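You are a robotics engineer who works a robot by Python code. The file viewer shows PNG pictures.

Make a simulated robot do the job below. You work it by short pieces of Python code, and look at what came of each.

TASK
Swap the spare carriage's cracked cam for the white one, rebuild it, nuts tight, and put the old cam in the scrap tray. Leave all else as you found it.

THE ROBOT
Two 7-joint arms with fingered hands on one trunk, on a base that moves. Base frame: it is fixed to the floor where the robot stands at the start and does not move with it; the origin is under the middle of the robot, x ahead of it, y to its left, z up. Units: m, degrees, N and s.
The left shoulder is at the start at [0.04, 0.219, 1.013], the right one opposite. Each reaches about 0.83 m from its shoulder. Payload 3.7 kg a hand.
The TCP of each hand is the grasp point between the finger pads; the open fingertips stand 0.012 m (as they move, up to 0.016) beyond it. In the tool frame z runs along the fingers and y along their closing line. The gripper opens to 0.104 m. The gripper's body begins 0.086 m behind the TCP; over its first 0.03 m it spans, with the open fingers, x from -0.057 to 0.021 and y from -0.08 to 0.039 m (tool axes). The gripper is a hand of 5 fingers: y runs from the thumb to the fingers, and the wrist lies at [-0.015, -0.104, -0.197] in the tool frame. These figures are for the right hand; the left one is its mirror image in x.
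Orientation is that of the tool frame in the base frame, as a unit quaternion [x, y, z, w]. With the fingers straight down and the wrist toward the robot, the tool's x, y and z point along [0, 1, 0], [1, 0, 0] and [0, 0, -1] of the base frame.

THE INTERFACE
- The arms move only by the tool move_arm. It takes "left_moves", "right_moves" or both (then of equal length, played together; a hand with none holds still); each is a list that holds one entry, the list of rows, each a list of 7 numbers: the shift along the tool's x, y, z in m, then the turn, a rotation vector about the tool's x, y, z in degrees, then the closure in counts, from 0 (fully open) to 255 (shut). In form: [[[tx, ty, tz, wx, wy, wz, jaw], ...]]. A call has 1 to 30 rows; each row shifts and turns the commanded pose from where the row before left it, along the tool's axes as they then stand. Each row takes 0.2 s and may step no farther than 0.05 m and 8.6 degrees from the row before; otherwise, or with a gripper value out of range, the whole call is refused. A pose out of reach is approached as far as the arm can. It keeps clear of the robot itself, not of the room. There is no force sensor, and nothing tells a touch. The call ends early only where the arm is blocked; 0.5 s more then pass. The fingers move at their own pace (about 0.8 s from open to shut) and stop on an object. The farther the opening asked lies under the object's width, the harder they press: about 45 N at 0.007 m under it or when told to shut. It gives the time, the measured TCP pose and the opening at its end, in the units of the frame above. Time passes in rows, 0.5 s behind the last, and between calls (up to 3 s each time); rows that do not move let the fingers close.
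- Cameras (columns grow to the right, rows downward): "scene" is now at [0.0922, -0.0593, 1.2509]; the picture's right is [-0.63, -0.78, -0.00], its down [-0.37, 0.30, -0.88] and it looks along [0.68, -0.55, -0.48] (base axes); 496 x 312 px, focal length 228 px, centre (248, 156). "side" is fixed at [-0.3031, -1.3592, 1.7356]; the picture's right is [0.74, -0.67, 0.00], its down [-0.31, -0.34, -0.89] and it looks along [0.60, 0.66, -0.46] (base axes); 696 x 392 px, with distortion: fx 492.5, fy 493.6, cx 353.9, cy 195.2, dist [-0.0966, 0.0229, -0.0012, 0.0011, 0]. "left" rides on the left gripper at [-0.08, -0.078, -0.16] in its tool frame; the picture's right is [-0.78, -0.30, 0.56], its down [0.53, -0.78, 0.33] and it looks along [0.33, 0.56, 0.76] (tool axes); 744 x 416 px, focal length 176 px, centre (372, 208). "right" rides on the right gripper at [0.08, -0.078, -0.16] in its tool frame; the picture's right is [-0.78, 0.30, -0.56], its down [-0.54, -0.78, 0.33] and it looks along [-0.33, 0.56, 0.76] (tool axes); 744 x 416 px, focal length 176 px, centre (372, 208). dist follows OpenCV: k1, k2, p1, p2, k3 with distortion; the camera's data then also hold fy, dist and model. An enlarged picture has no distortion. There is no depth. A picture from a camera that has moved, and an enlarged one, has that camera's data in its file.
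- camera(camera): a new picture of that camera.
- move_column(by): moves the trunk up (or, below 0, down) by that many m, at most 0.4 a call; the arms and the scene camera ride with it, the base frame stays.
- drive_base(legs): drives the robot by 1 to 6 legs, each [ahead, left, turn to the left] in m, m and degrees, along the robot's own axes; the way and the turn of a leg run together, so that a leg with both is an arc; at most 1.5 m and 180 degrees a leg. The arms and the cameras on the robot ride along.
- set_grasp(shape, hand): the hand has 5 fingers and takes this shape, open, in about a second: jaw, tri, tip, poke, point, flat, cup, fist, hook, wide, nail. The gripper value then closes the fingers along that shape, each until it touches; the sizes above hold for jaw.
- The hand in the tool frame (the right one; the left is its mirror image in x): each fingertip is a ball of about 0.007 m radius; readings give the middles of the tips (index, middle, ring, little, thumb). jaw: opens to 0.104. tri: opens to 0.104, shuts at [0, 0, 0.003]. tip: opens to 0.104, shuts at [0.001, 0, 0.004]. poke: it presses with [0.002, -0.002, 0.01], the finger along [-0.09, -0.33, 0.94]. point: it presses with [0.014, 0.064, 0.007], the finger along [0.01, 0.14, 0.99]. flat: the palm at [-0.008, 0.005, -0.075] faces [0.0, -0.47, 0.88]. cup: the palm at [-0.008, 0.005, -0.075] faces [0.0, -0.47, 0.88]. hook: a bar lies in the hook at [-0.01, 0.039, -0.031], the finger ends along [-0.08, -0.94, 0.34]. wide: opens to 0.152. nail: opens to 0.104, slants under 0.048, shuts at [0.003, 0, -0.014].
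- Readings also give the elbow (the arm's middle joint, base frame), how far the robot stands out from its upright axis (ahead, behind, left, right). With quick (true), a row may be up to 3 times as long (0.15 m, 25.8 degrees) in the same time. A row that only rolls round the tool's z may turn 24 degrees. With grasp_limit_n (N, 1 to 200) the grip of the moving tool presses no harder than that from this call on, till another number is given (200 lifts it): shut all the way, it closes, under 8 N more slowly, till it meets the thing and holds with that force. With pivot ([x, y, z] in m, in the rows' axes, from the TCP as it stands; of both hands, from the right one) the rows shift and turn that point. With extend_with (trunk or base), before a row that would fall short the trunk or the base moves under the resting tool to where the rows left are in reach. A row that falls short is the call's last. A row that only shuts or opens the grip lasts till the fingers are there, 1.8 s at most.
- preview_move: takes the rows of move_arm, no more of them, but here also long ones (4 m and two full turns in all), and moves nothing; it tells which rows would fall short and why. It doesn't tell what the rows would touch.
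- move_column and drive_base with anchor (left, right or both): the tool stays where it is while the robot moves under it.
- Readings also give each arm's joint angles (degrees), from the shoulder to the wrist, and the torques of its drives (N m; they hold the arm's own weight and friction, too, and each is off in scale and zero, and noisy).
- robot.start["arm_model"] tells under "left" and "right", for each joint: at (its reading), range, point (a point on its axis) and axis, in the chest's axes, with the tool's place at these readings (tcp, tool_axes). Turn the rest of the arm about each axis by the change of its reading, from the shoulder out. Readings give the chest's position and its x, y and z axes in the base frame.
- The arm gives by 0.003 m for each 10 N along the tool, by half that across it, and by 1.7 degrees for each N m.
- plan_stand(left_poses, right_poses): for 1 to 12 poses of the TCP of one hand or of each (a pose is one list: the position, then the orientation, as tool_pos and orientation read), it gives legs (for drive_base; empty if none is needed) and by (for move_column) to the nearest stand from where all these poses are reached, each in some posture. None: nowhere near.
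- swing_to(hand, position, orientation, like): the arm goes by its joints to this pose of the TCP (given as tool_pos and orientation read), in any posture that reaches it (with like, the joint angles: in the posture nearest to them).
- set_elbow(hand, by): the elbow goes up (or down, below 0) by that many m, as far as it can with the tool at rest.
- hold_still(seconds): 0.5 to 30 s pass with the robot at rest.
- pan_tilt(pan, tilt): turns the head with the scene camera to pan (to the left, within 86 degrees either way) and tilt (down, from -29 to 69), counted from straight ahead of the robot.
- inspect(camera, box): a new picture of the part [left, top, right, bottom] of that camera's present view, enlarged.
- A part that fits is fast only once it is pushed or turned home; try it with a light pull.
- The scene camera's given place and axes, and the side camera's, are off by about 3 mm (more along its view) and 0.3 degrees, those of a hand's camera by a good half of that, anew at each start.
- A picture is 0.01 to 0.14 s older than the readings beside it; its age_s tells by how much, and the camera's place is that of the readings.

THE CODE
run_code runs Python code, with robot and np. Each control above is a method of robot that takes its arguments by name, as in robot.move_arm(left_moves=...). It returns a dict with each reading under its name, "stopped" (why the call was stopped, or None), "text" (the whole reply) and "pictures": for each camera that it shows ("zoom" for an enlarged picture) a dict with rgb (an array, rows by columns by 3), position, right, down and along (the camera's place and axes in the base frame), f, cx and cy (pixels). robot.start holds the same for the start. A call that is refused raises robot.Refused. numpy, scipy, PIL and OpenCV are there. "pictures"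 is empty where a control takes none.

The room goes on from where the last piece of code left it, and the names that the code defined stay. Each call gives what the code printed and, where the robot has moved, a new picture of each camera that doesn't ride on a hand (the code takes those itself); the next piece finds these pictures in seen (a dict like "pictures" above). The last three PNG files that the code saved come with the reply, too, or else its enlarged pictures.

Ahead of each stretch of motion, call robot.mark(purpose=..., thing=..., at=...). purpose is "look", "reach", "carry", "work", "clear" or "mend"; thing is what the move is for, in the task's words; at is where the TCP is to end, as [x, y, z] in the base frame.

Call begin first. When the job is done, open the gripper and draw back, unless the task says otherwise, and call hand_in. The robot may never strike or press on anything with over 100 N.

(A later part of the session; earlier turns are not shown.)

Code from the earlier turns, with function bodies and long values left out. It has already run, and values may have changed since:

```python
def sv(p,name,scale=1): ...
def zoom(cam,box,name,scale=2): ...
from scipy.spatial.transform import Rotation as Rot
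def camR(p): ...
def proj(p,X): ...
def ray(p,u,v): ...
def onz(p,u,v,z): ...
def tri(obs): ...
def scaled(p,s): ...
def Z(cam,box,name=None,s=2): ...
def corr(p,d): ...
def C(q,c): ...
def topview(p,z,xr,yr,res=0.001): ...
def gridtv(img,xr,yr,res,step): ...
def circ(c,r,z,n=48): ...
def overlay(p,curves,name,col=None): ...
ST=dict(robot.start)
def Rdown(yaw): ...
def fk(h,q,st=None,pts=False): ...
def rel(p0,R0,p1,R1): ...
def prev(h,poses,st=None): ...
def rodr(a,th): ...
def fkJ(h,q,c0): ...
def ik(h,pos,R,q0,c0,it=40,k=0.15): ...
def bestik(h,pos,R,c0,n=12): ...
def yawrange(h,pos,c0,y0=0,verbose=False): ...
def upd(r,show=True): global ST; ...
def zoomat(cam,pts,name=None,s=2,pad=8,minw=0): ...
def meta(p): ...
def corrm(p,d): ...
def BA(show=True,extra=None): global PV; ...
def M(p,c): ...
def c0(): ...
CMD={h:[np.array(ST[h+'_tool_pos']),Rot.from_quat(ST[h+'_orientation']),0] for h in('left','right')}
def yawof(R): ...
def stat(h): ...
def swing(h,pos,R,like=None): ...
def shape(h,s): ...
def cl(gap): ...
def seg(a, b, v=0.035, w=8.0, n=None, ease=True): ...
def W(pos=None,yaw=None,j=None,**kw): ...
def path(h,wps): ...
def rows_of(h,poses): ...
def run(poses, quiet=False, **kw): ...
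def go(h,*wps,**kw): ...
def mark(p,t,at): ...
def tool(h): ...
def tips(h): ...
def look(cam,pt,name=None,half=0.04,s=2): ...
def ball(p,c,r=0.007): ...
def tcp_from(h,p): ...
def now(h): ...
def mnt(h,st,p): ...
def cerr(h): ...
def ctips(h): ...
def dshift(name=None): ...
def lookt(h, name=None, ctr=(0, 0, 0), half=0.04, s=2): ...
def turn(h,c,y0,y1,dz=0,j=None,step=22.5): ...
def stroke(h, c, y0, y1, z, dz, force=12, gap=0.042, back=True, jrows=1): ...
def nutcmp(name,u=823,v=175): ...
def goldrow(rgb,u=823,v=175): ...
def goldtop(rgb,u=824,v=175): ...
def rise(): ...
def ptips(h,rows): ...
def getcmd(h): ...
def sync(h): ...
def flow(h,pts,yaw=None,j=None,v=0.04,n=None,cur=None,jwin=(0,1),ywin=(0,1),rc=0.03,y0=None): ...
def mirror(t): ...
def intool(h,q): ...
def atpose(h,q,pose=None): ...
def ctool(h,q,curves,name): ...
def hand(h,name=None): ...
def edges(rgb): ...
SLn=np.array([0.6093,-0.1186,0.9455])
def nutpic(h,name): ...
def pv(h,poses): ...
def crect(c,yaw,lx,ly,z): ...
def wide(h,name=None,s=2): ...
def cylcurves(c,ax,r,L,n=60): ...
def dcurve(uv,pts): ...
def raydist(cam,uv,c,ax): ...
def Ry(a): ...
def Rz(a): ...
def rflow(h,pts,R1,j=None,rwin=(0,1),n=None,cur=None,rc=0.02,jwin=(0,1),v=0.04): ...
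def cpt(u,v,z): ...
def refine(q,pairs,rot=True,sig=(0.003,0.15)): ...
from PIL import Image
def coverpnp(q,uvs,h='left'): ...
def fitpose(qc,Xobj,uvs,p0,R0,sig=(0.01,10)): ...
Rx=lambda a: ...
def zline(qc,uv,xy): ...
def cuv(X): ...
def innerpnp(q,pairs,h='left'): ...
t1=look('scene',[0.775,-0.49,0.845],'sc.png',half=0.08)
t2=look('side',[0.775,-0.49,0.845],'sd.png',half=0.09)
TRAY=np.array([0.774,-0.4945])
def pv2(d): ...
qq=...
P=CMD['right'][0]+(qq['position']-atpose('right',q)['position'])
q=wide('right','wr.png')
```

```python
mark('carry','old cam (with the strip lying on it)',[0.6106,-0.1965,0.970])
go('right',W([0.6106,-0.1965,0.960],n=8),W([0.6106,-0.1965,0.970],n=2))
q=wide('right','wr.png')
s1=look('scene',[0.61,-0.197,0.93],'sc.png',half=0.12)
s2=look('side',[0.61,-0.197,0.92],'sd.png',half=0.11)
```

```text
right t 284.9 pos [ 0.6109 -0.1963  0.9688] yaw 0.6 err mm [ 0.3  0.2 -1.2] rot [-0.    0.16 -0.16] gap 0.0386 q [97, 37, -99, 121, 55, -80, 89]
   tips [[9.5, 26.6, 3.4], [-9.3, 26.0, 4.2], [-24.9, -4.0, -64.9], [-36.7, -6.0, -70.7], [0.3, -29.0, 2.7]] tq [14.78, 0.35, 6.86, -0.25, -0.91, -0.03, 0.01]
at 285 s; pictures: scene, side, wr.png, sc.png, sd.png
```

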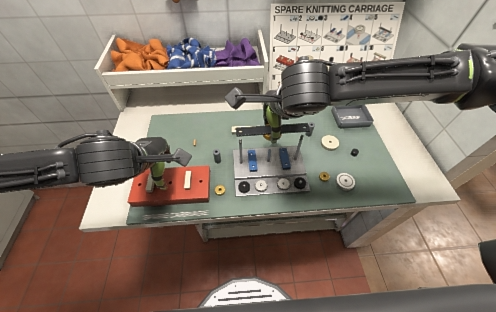

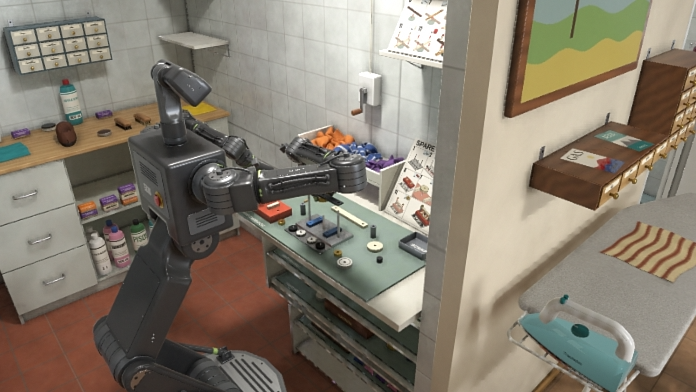

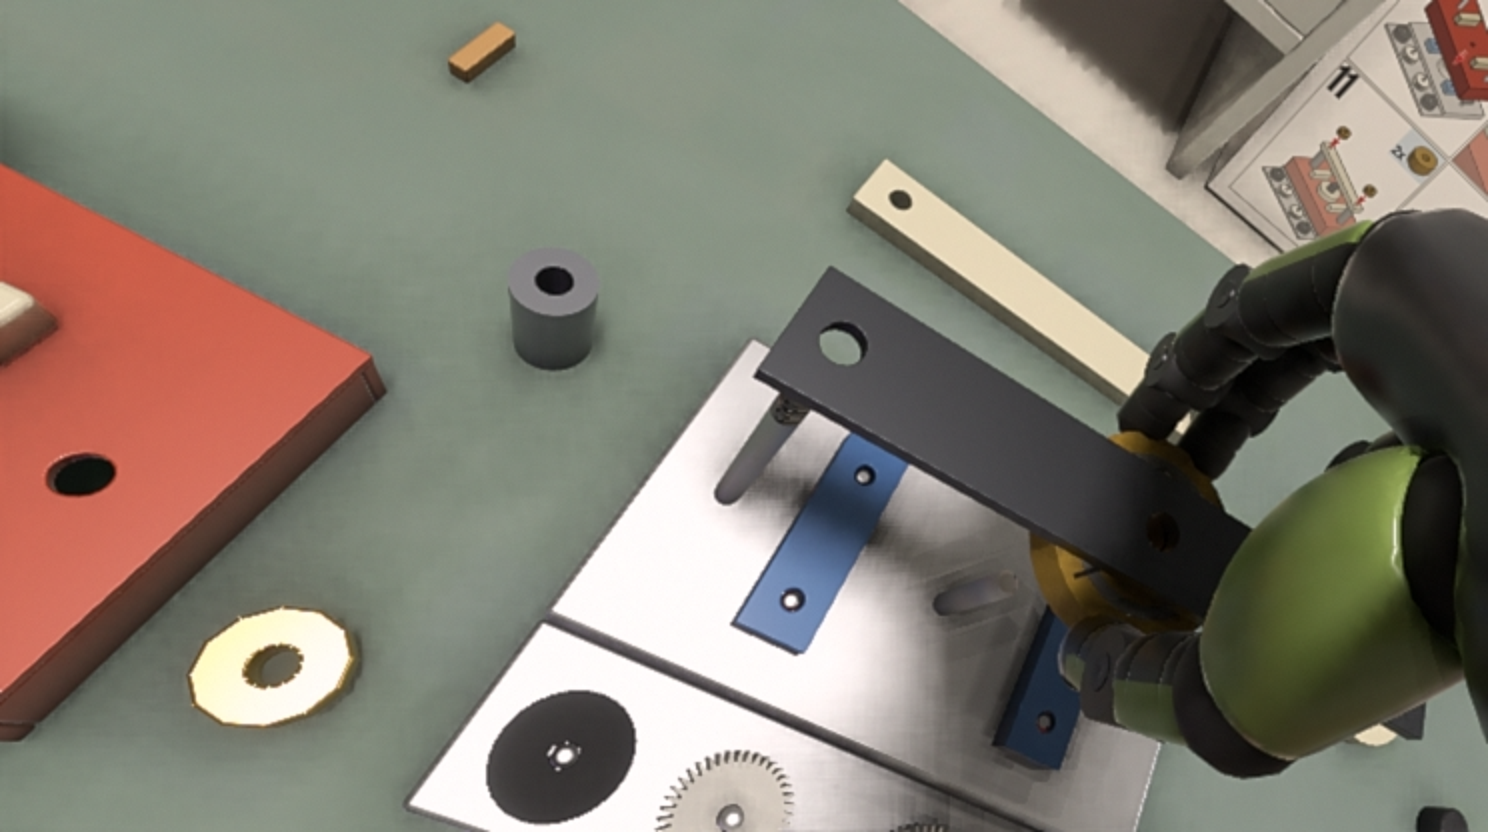

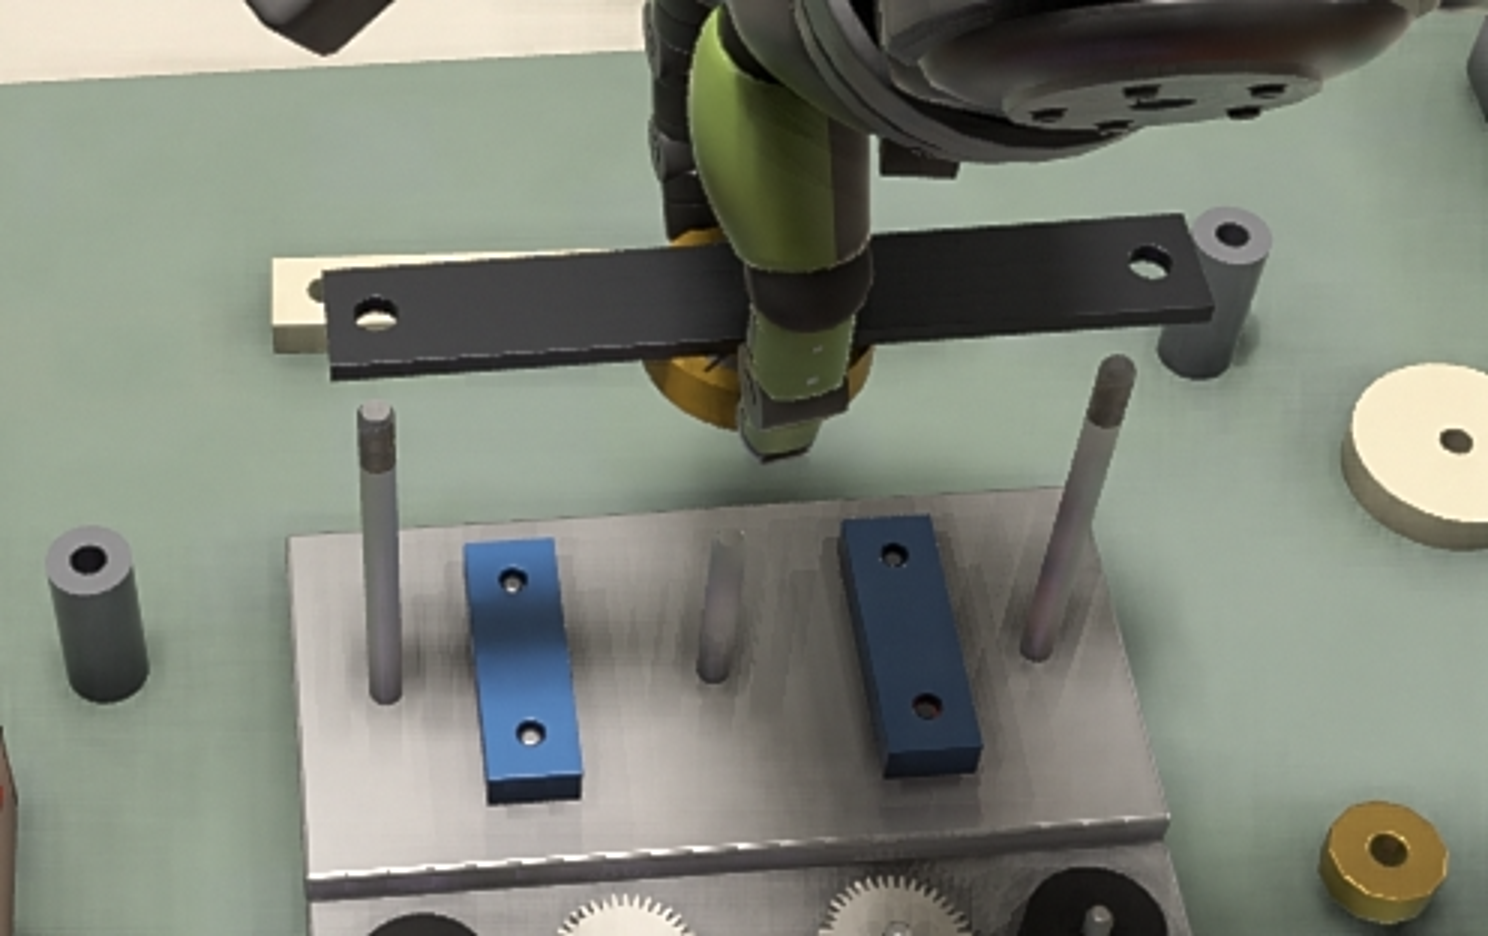

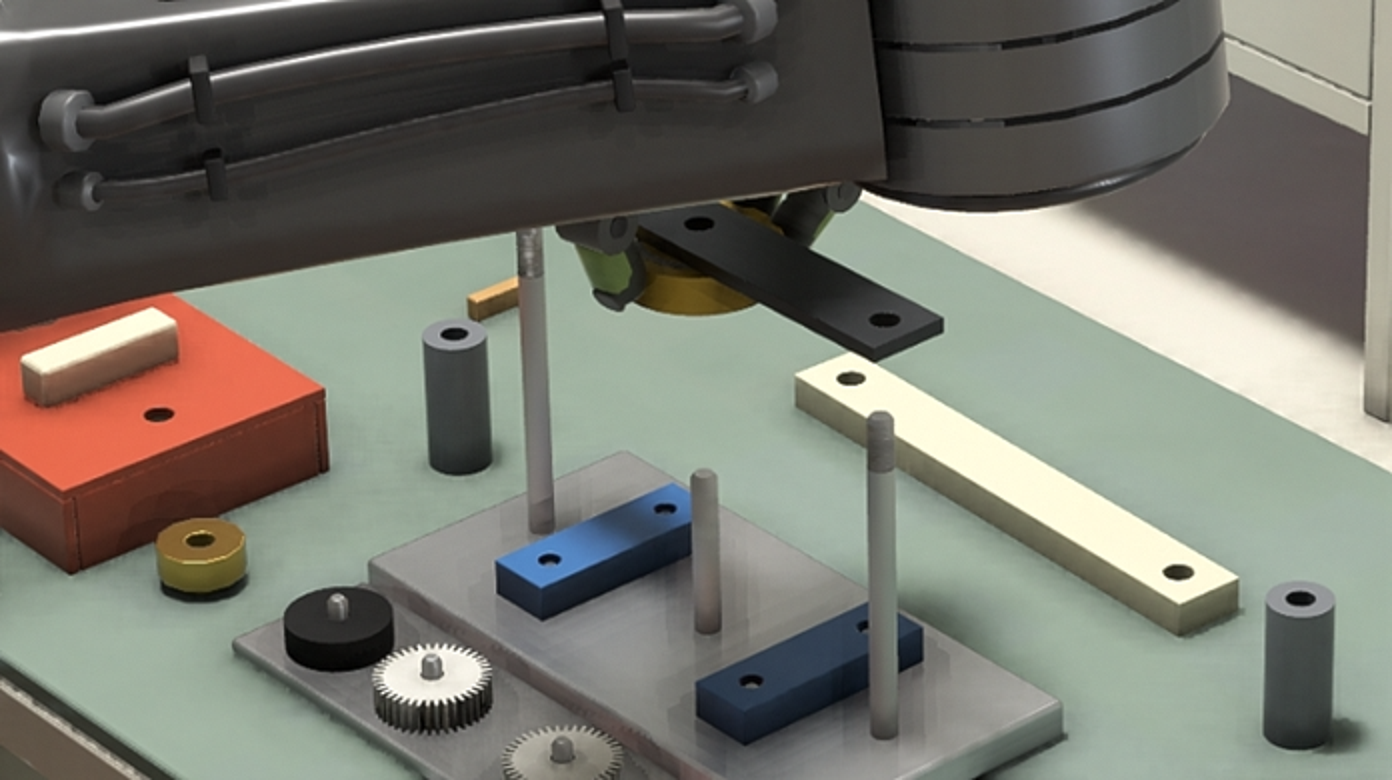

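```python
mark('carry','old cam (with the strip lying on it)',[0.7755,-0.4945,0.882])
ps=flow('right',[[0.665,-0.27,0.972],[0.765,-0.475,0.935],[0.7755,-0.4945,0.905],[0.7755,-0.4945,0.882]],n=17,rc=0.04)
print(np.round([p[0] for p in ps],3))
if pv('right',ps):
    run({'right':ps}); print(ST['right_elbow'])
    q=wide('right','wr.png'); qh=hand('right','hr.png')
    s2=look('side',[0.775,-0.49,0.865],'sd.png',half=0.09)
```

```text
[[ 0.617 -0.205  0.97 ]
 [ 0.625 -0.217  0.971]
 [ 0.637 -0.232  0.971]
 [ 0.649 -0.249  0.971]
 [ 0.663 -0.27   0.97 ]
 [ 0.676 -0.293  0.968]
 [ 0.689 -0.318  0.963]
 [ 0.701 -0.344  0.959]
 [ 0.714 -0.37   0.954]
 [ 0.727 -0.396  0.949]
 [ 0.739 -0.421  0.945]
 [ 0.75  -0.445  0.94 ]
 [ 0.761 -0.466  0.934]
 [ 0.769 -0.483  0.922]
 [ 0.774 -0.491  0.907]
 [ 0.775 -0.494  0.892]
 [ 0.776 -0.494  0.882]]
right t 289.3 pos [ 0.7757 -0.4945  0.8838] yaw 0.6 err mm [0.2 0.  1.8] rot [-0.    0.16 -0.16] gap 0.0386 q [85, 54, -100, 70, 77, -40, 24]
   tips [[9.5, 26.6, 3.4], [-9.3, 26.0, 4.2], [-24.9, -4.0, -64.9], [-36.7, -6.0, -70.7], [0.3, -29.0, 2.7]] tq [16.73, 0.56, 6.86, -0.34, -0.31, 0.76, 0.09]
[0.3929, -0.5729, 1.1573]
at 289 s; pictures: scene, side, wr.png, hr.png, sd.png
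```

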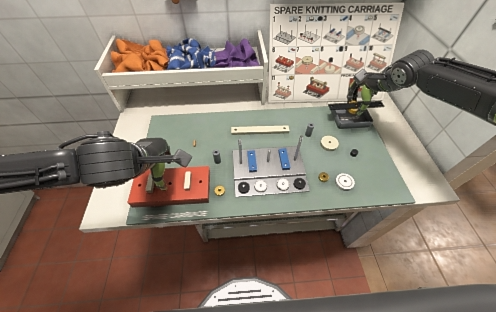

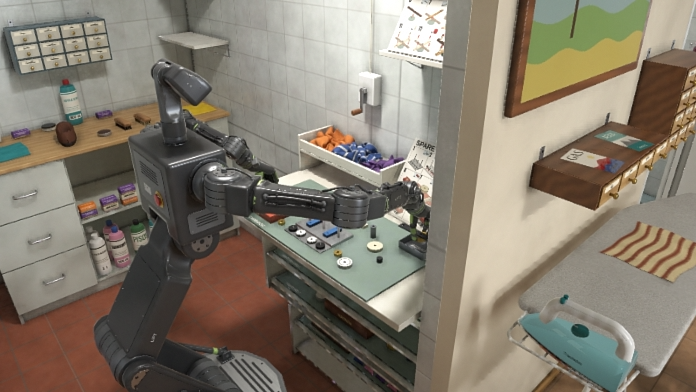

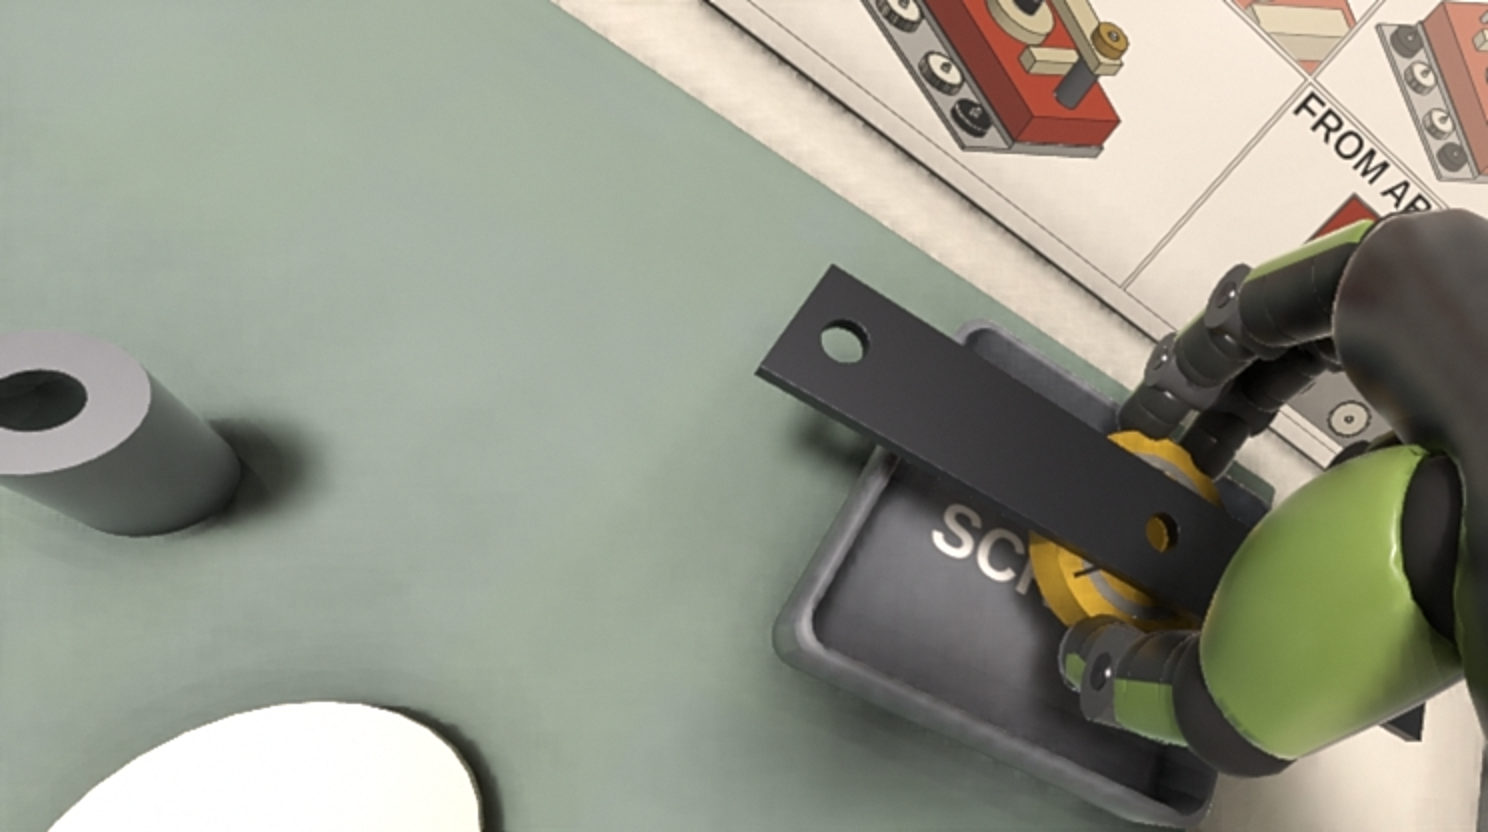

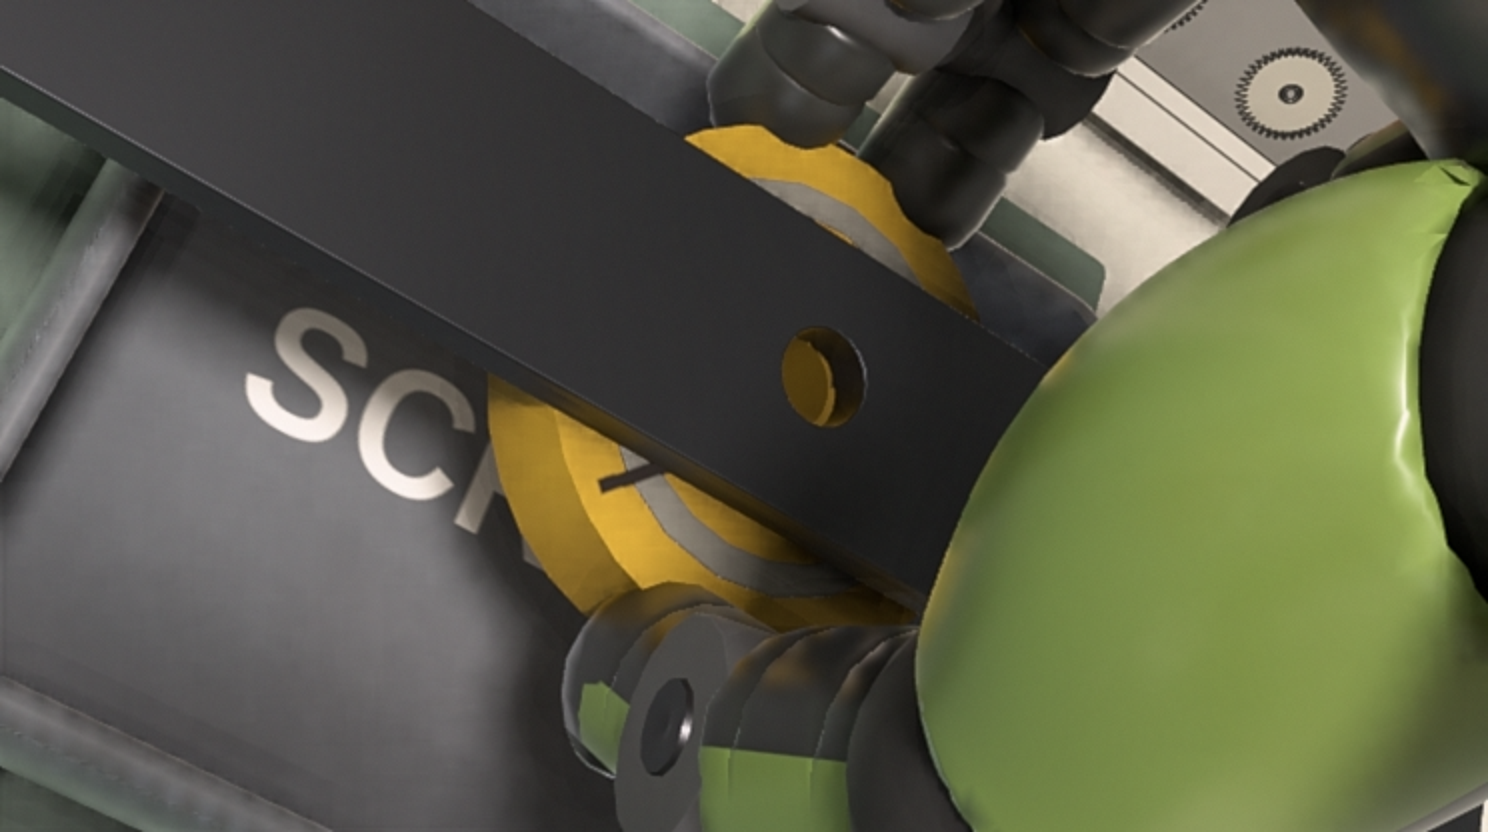

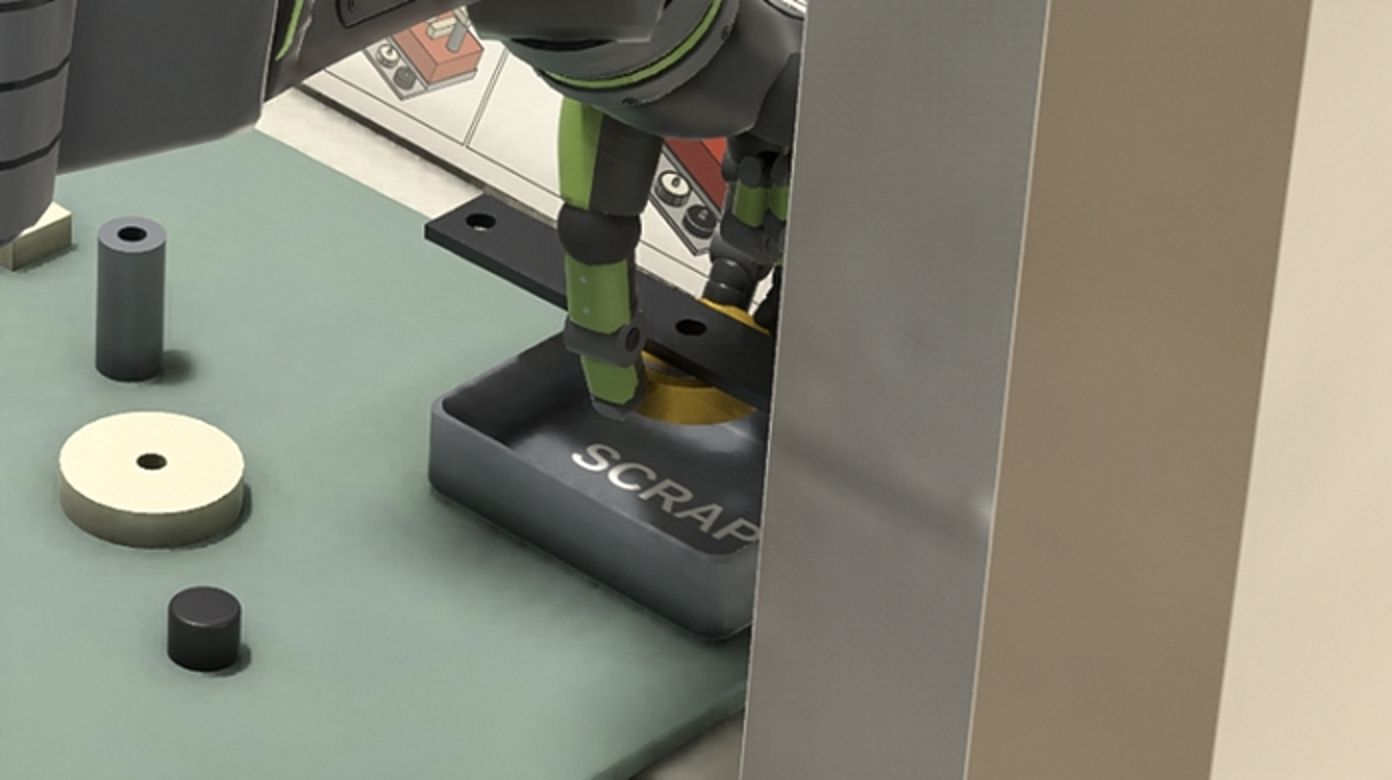

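```python
qa=atpose('right',q)
for zz in (0.857,0.855):
  print(zz)
  for nm,uv in [('front inner',(850,662)),('front inner',(1100,780)),('front outer',(850,675)),('back outer',(1000,327)),('back outer',(1110,397)),('back inner',(1000,337)),('left inner',(850,542)),('left inner',(885,485))]:
    print(' ',nm,np.round(onz(qa,*uv,zz),4))
overlay(qa,[crect(TRAY,0.8,0.084,0.104,0.857),crect(TRAY,0.8,0.090,0.110,0.857),crect(TRAY,0.8,0.090,0.110,0.831)],'wr.png')
```

```text
0.857
  front inner [ 0.7275 -0.4547  0.857 ]
  front inner [ 0.7282 -0.5183  0.857 ]
  front outer [ 0.7253 -0.4559  0.857 ]
  back outer [ 0.8146 -0.4479  0.857 ]
  back outer [ 0.8158 -0.4834  0.857 ]
  back inner [ 0.8121 -0.4492  0.857 ]
  left inner [ 0.7486 -0.4425  0.857 ]
  left inner [ 0.7631 -0.4429  0.857 ]
0.855
  front inner [ 0.7278 -0.4551  0.855 ]
  front inner [ 0.7286 -0.5195  0.855 ]
  front outer [ 0.7256 -0.4564  0.855 ]
  back outer [ 0.8159 -0.4483  0.855 ]
  back outer [ 0.8171 -0.4841  0.855 ]
  back inner [ 0.8133 -0.4496  0.855 ]
  left inner [ 0.7491 -0.4428  0.855 ]
  left inner [ 0.7638 -0.4432  0.855 ]
at 289 s; pictures: wr.png
```

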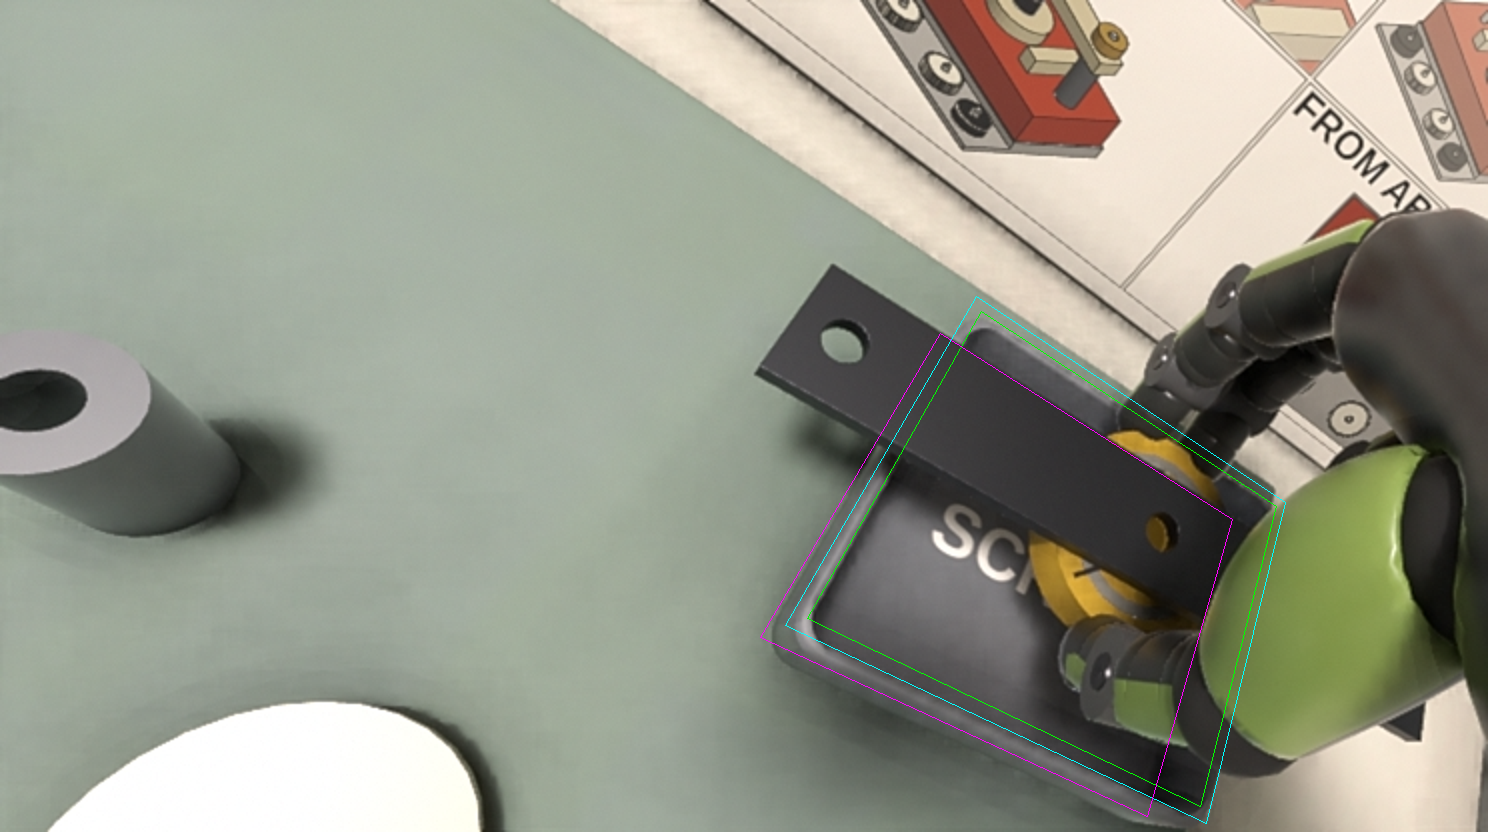

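```python
mark('carry','old cam into the scrap tray',[0.7726,-0.4945,0.851])
go('right',W([0.7726,-0.4945,0.868],n=2),W([0.7726,-0.4945,0.851],n=3))
q=wide('right','wr.png'); qh=hand('right','hr.png')
s2=look('side',[0.775,-0.49,0.865],'sd.png',half=0.07)
```

```text
right t 290.6 pos [ 0.7733 -0.4948  0.8576] yaw 0.6 err mm [ 0.7 -0.3  6.6] rot [ 0.   -0.49 -0.16] gap 0.0392 q [83, 53, -103, 69, 77, -36, 25]
   tips [[9.5, 26.6, 3.4], [-8.7, 26.1, 3.0], [-24.9, -4.0, -64.9], [-36.7, -6.0, -70.7], [0.3, -29.0, 2.7]] tq [11.84, -0.32, 4.5, -0.58, -0.11, 0.45, 0.08]
at 291 s; pictures: scene, side, wr.png, hr.png, sd.png
```

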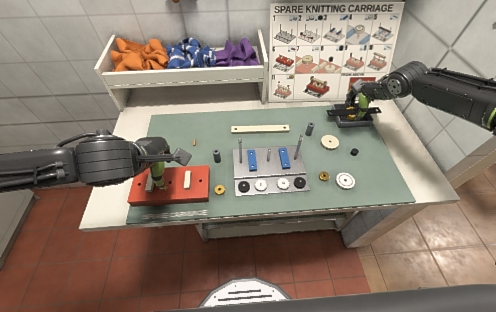

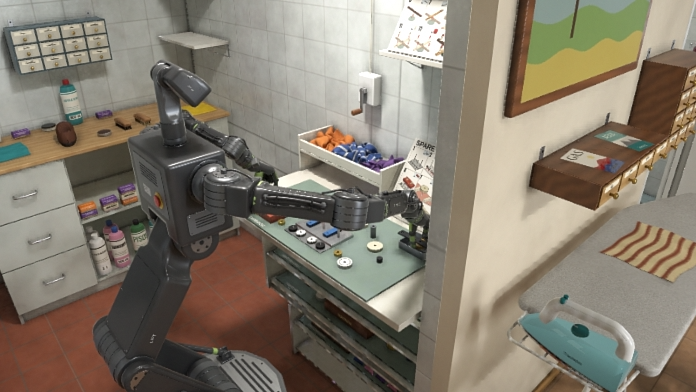

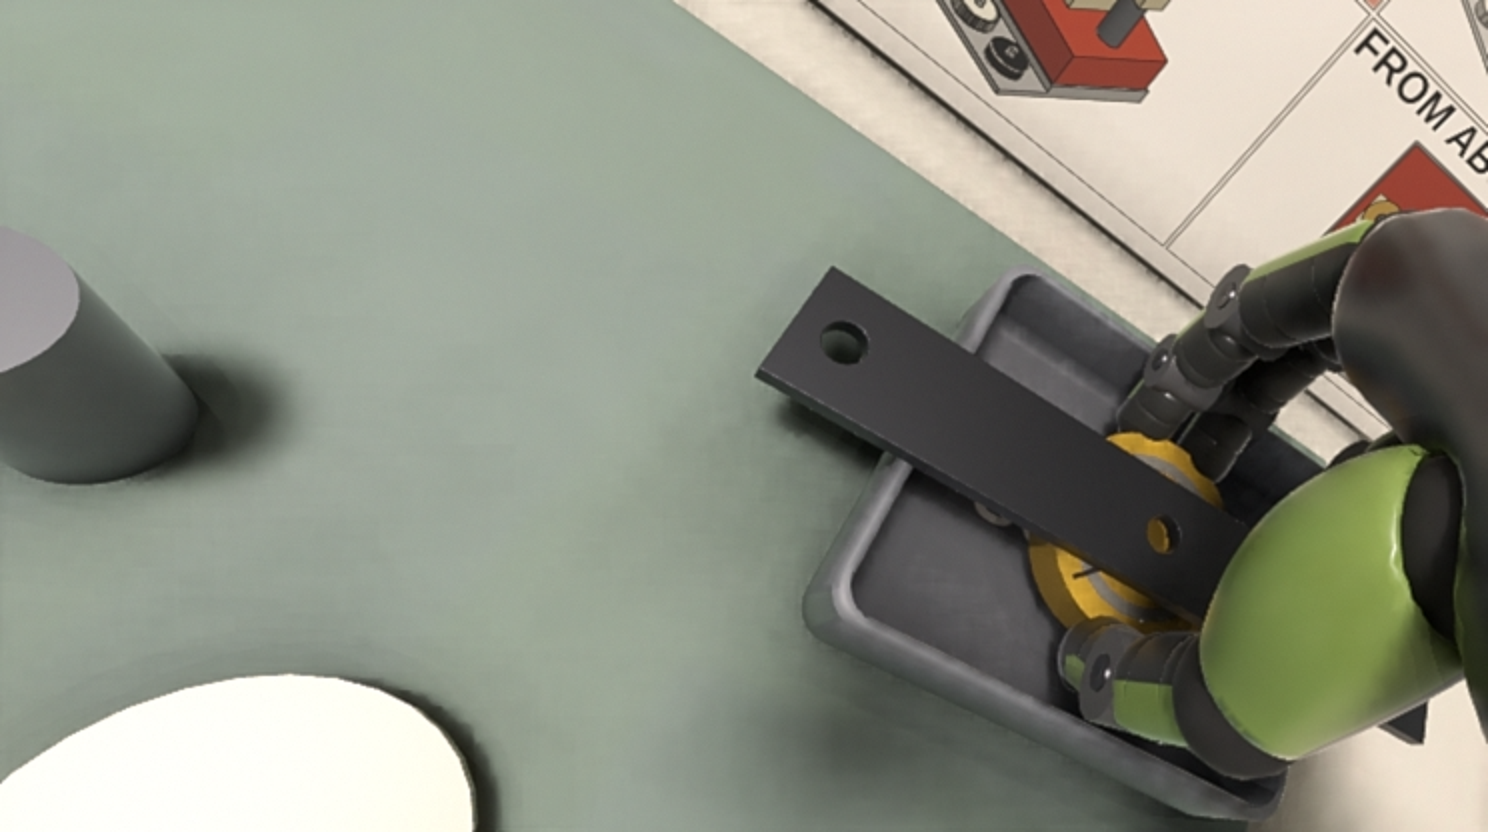

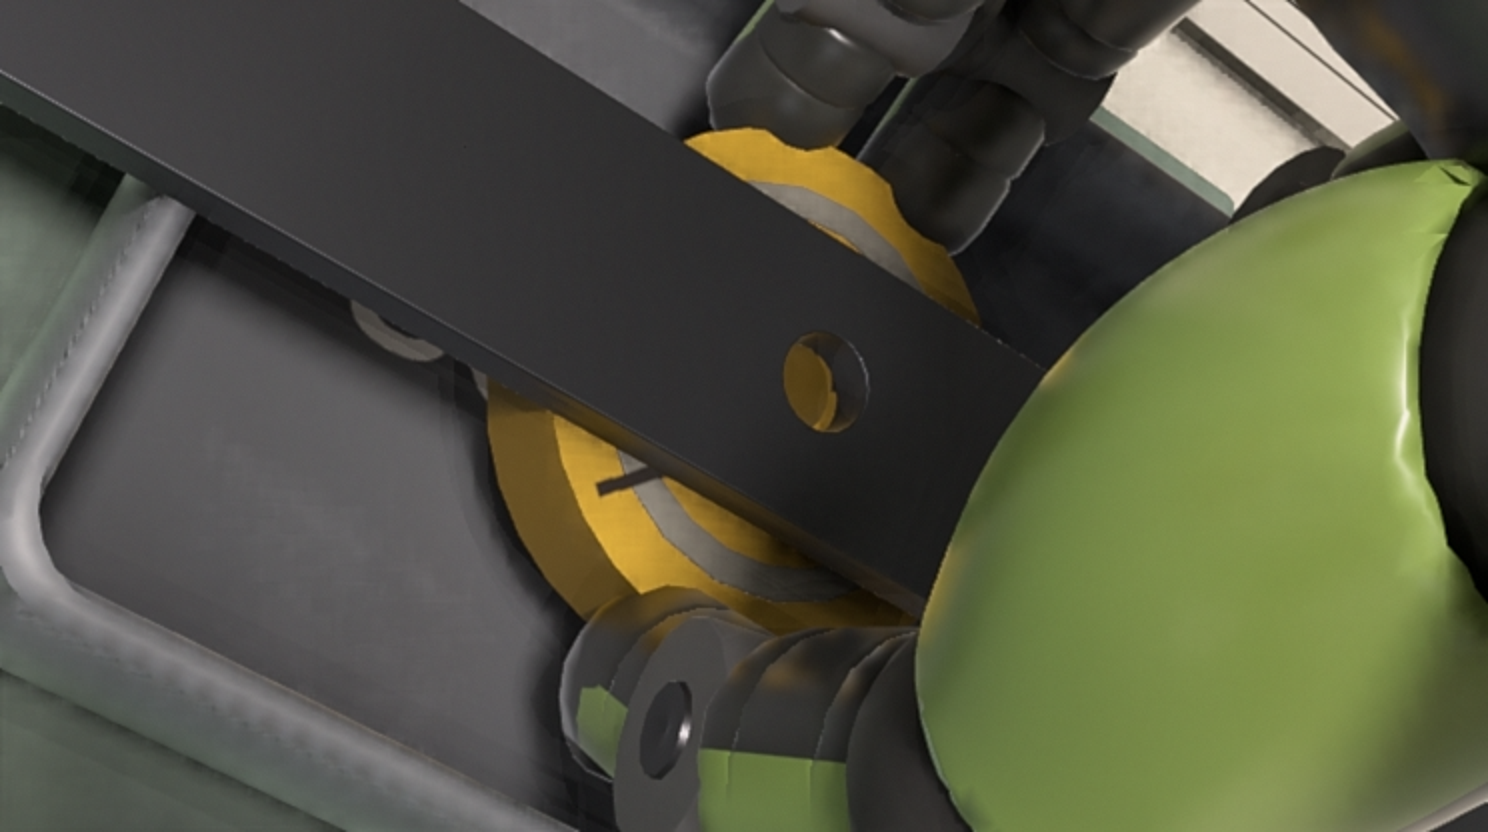

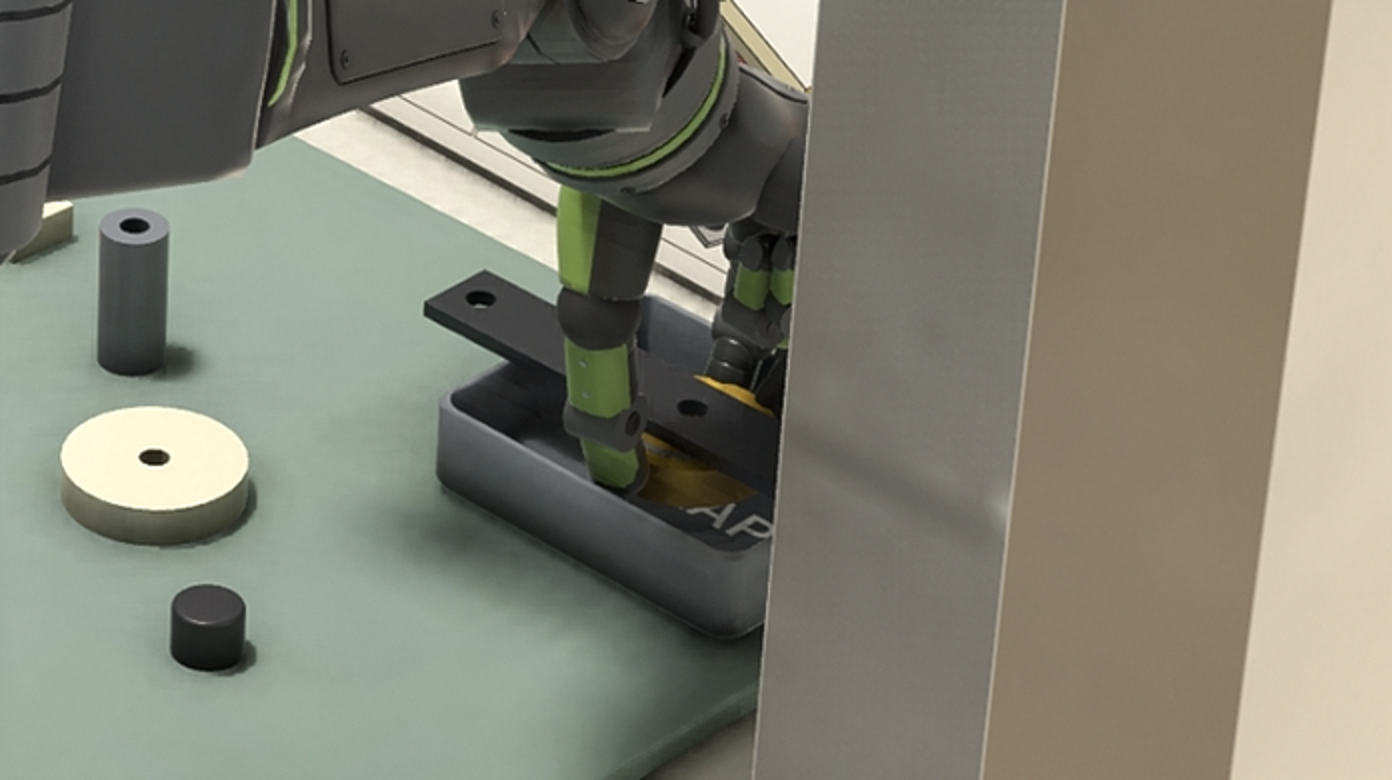

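```python
pose=[np.array(ST['right_tool_pos']),Rot.from_quat(ST['right_orientation'])]
qa=atpose('right',q,pose)
for zz in (0.857,):
  for nm,uv in [('front inner',(880,622)),('front inner',(1150,752)),('front outer',(880,636)),('back outer',(1060,283)),('back outer',(1300,445)),('back inner',(1060,295)),('back inner',(1295,452)),('left inner',(870,545))]:
    X=onz(qa,*uv,zz); print(' ',nm,np.round(X,4),'tool',np.round(pose[1].inv().apply(X-pose[0])*1000,1))
s1=look('scene',[0.775,-0.49,0.86],'sc.png',half=0.06)
q3=Z('right',[340,150,440,215],'hr.png')
```

```text
front inner [ 0.7295 -0.451   0.857 ] tool [ 44.3 -43.3   0.2]
  front inner [ 0.7307 -0.5139  0.857 ] tool [-18.6 -42.8   0.2]
  front outer [ 0.7273 -0.4522  0.857 ] tool [ 43.1 -45.5   0.2]
  back outer [ 0.8172 -0.4516  0.857 ] tool [42.7 44.4  1. ]
  back outer [ 0.8198 -0.5314  0.857 ] tool [-37.2  46.1   1. ]
  back inner [ 0.8142 -0.4529  0.857 ] tool [41.4 41.4  0.9]
  back inner [ 0.8168 -0.5304  0.857 ] tool [-36.1  43.1   1. ]
  left inner [ 0.7408 -0.4426  0.857 ] tool [ 52.6 -31.9   0.3]
at 291 s; pictures: sc.png, hr.png
```

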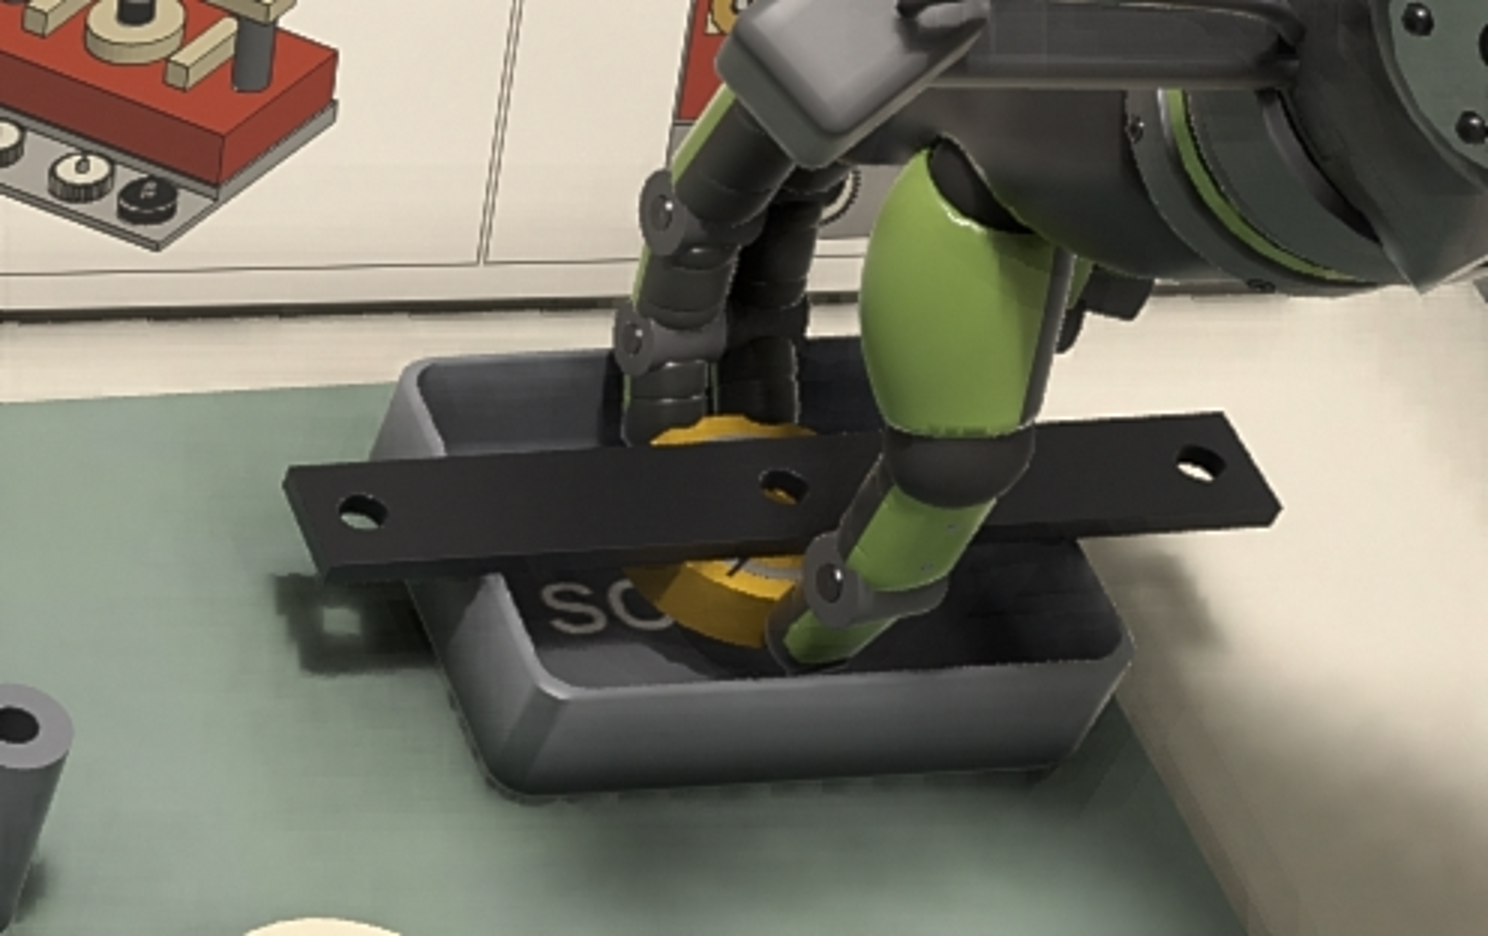

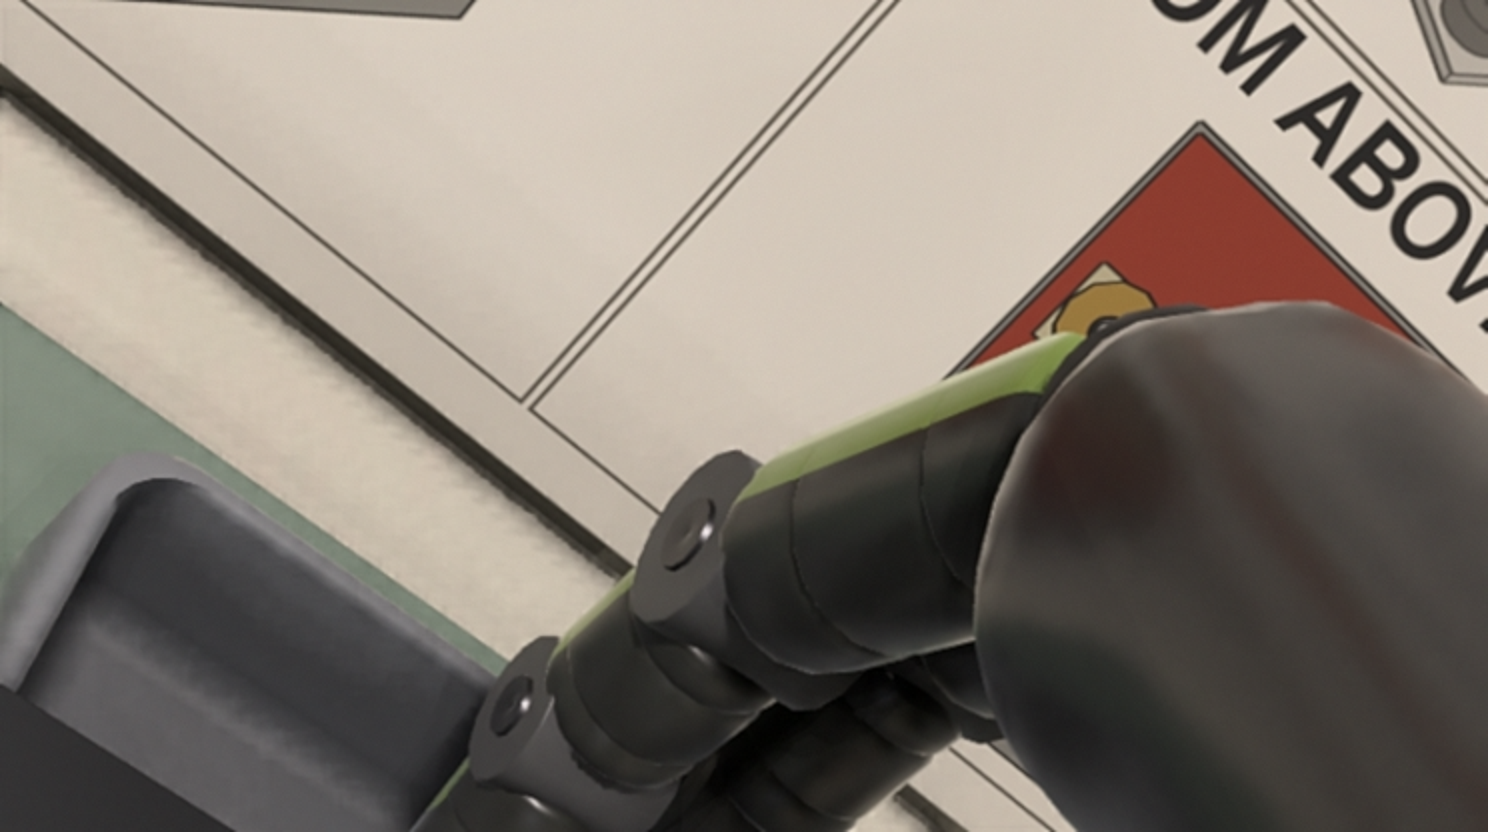

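```python
for p_,nm,c in((t1,'a.png',(740,530)),(t2,'b.png',(680,430))):
    Image.fromarray(p_['rgb']).crop((c[0]-200,c[1]-100,c[0]+200,c[1]+100)).resize((1600,800),Image.LANCZOS).save(nm)
```

```text
at 291 s; pictures: a.png, b.png
```

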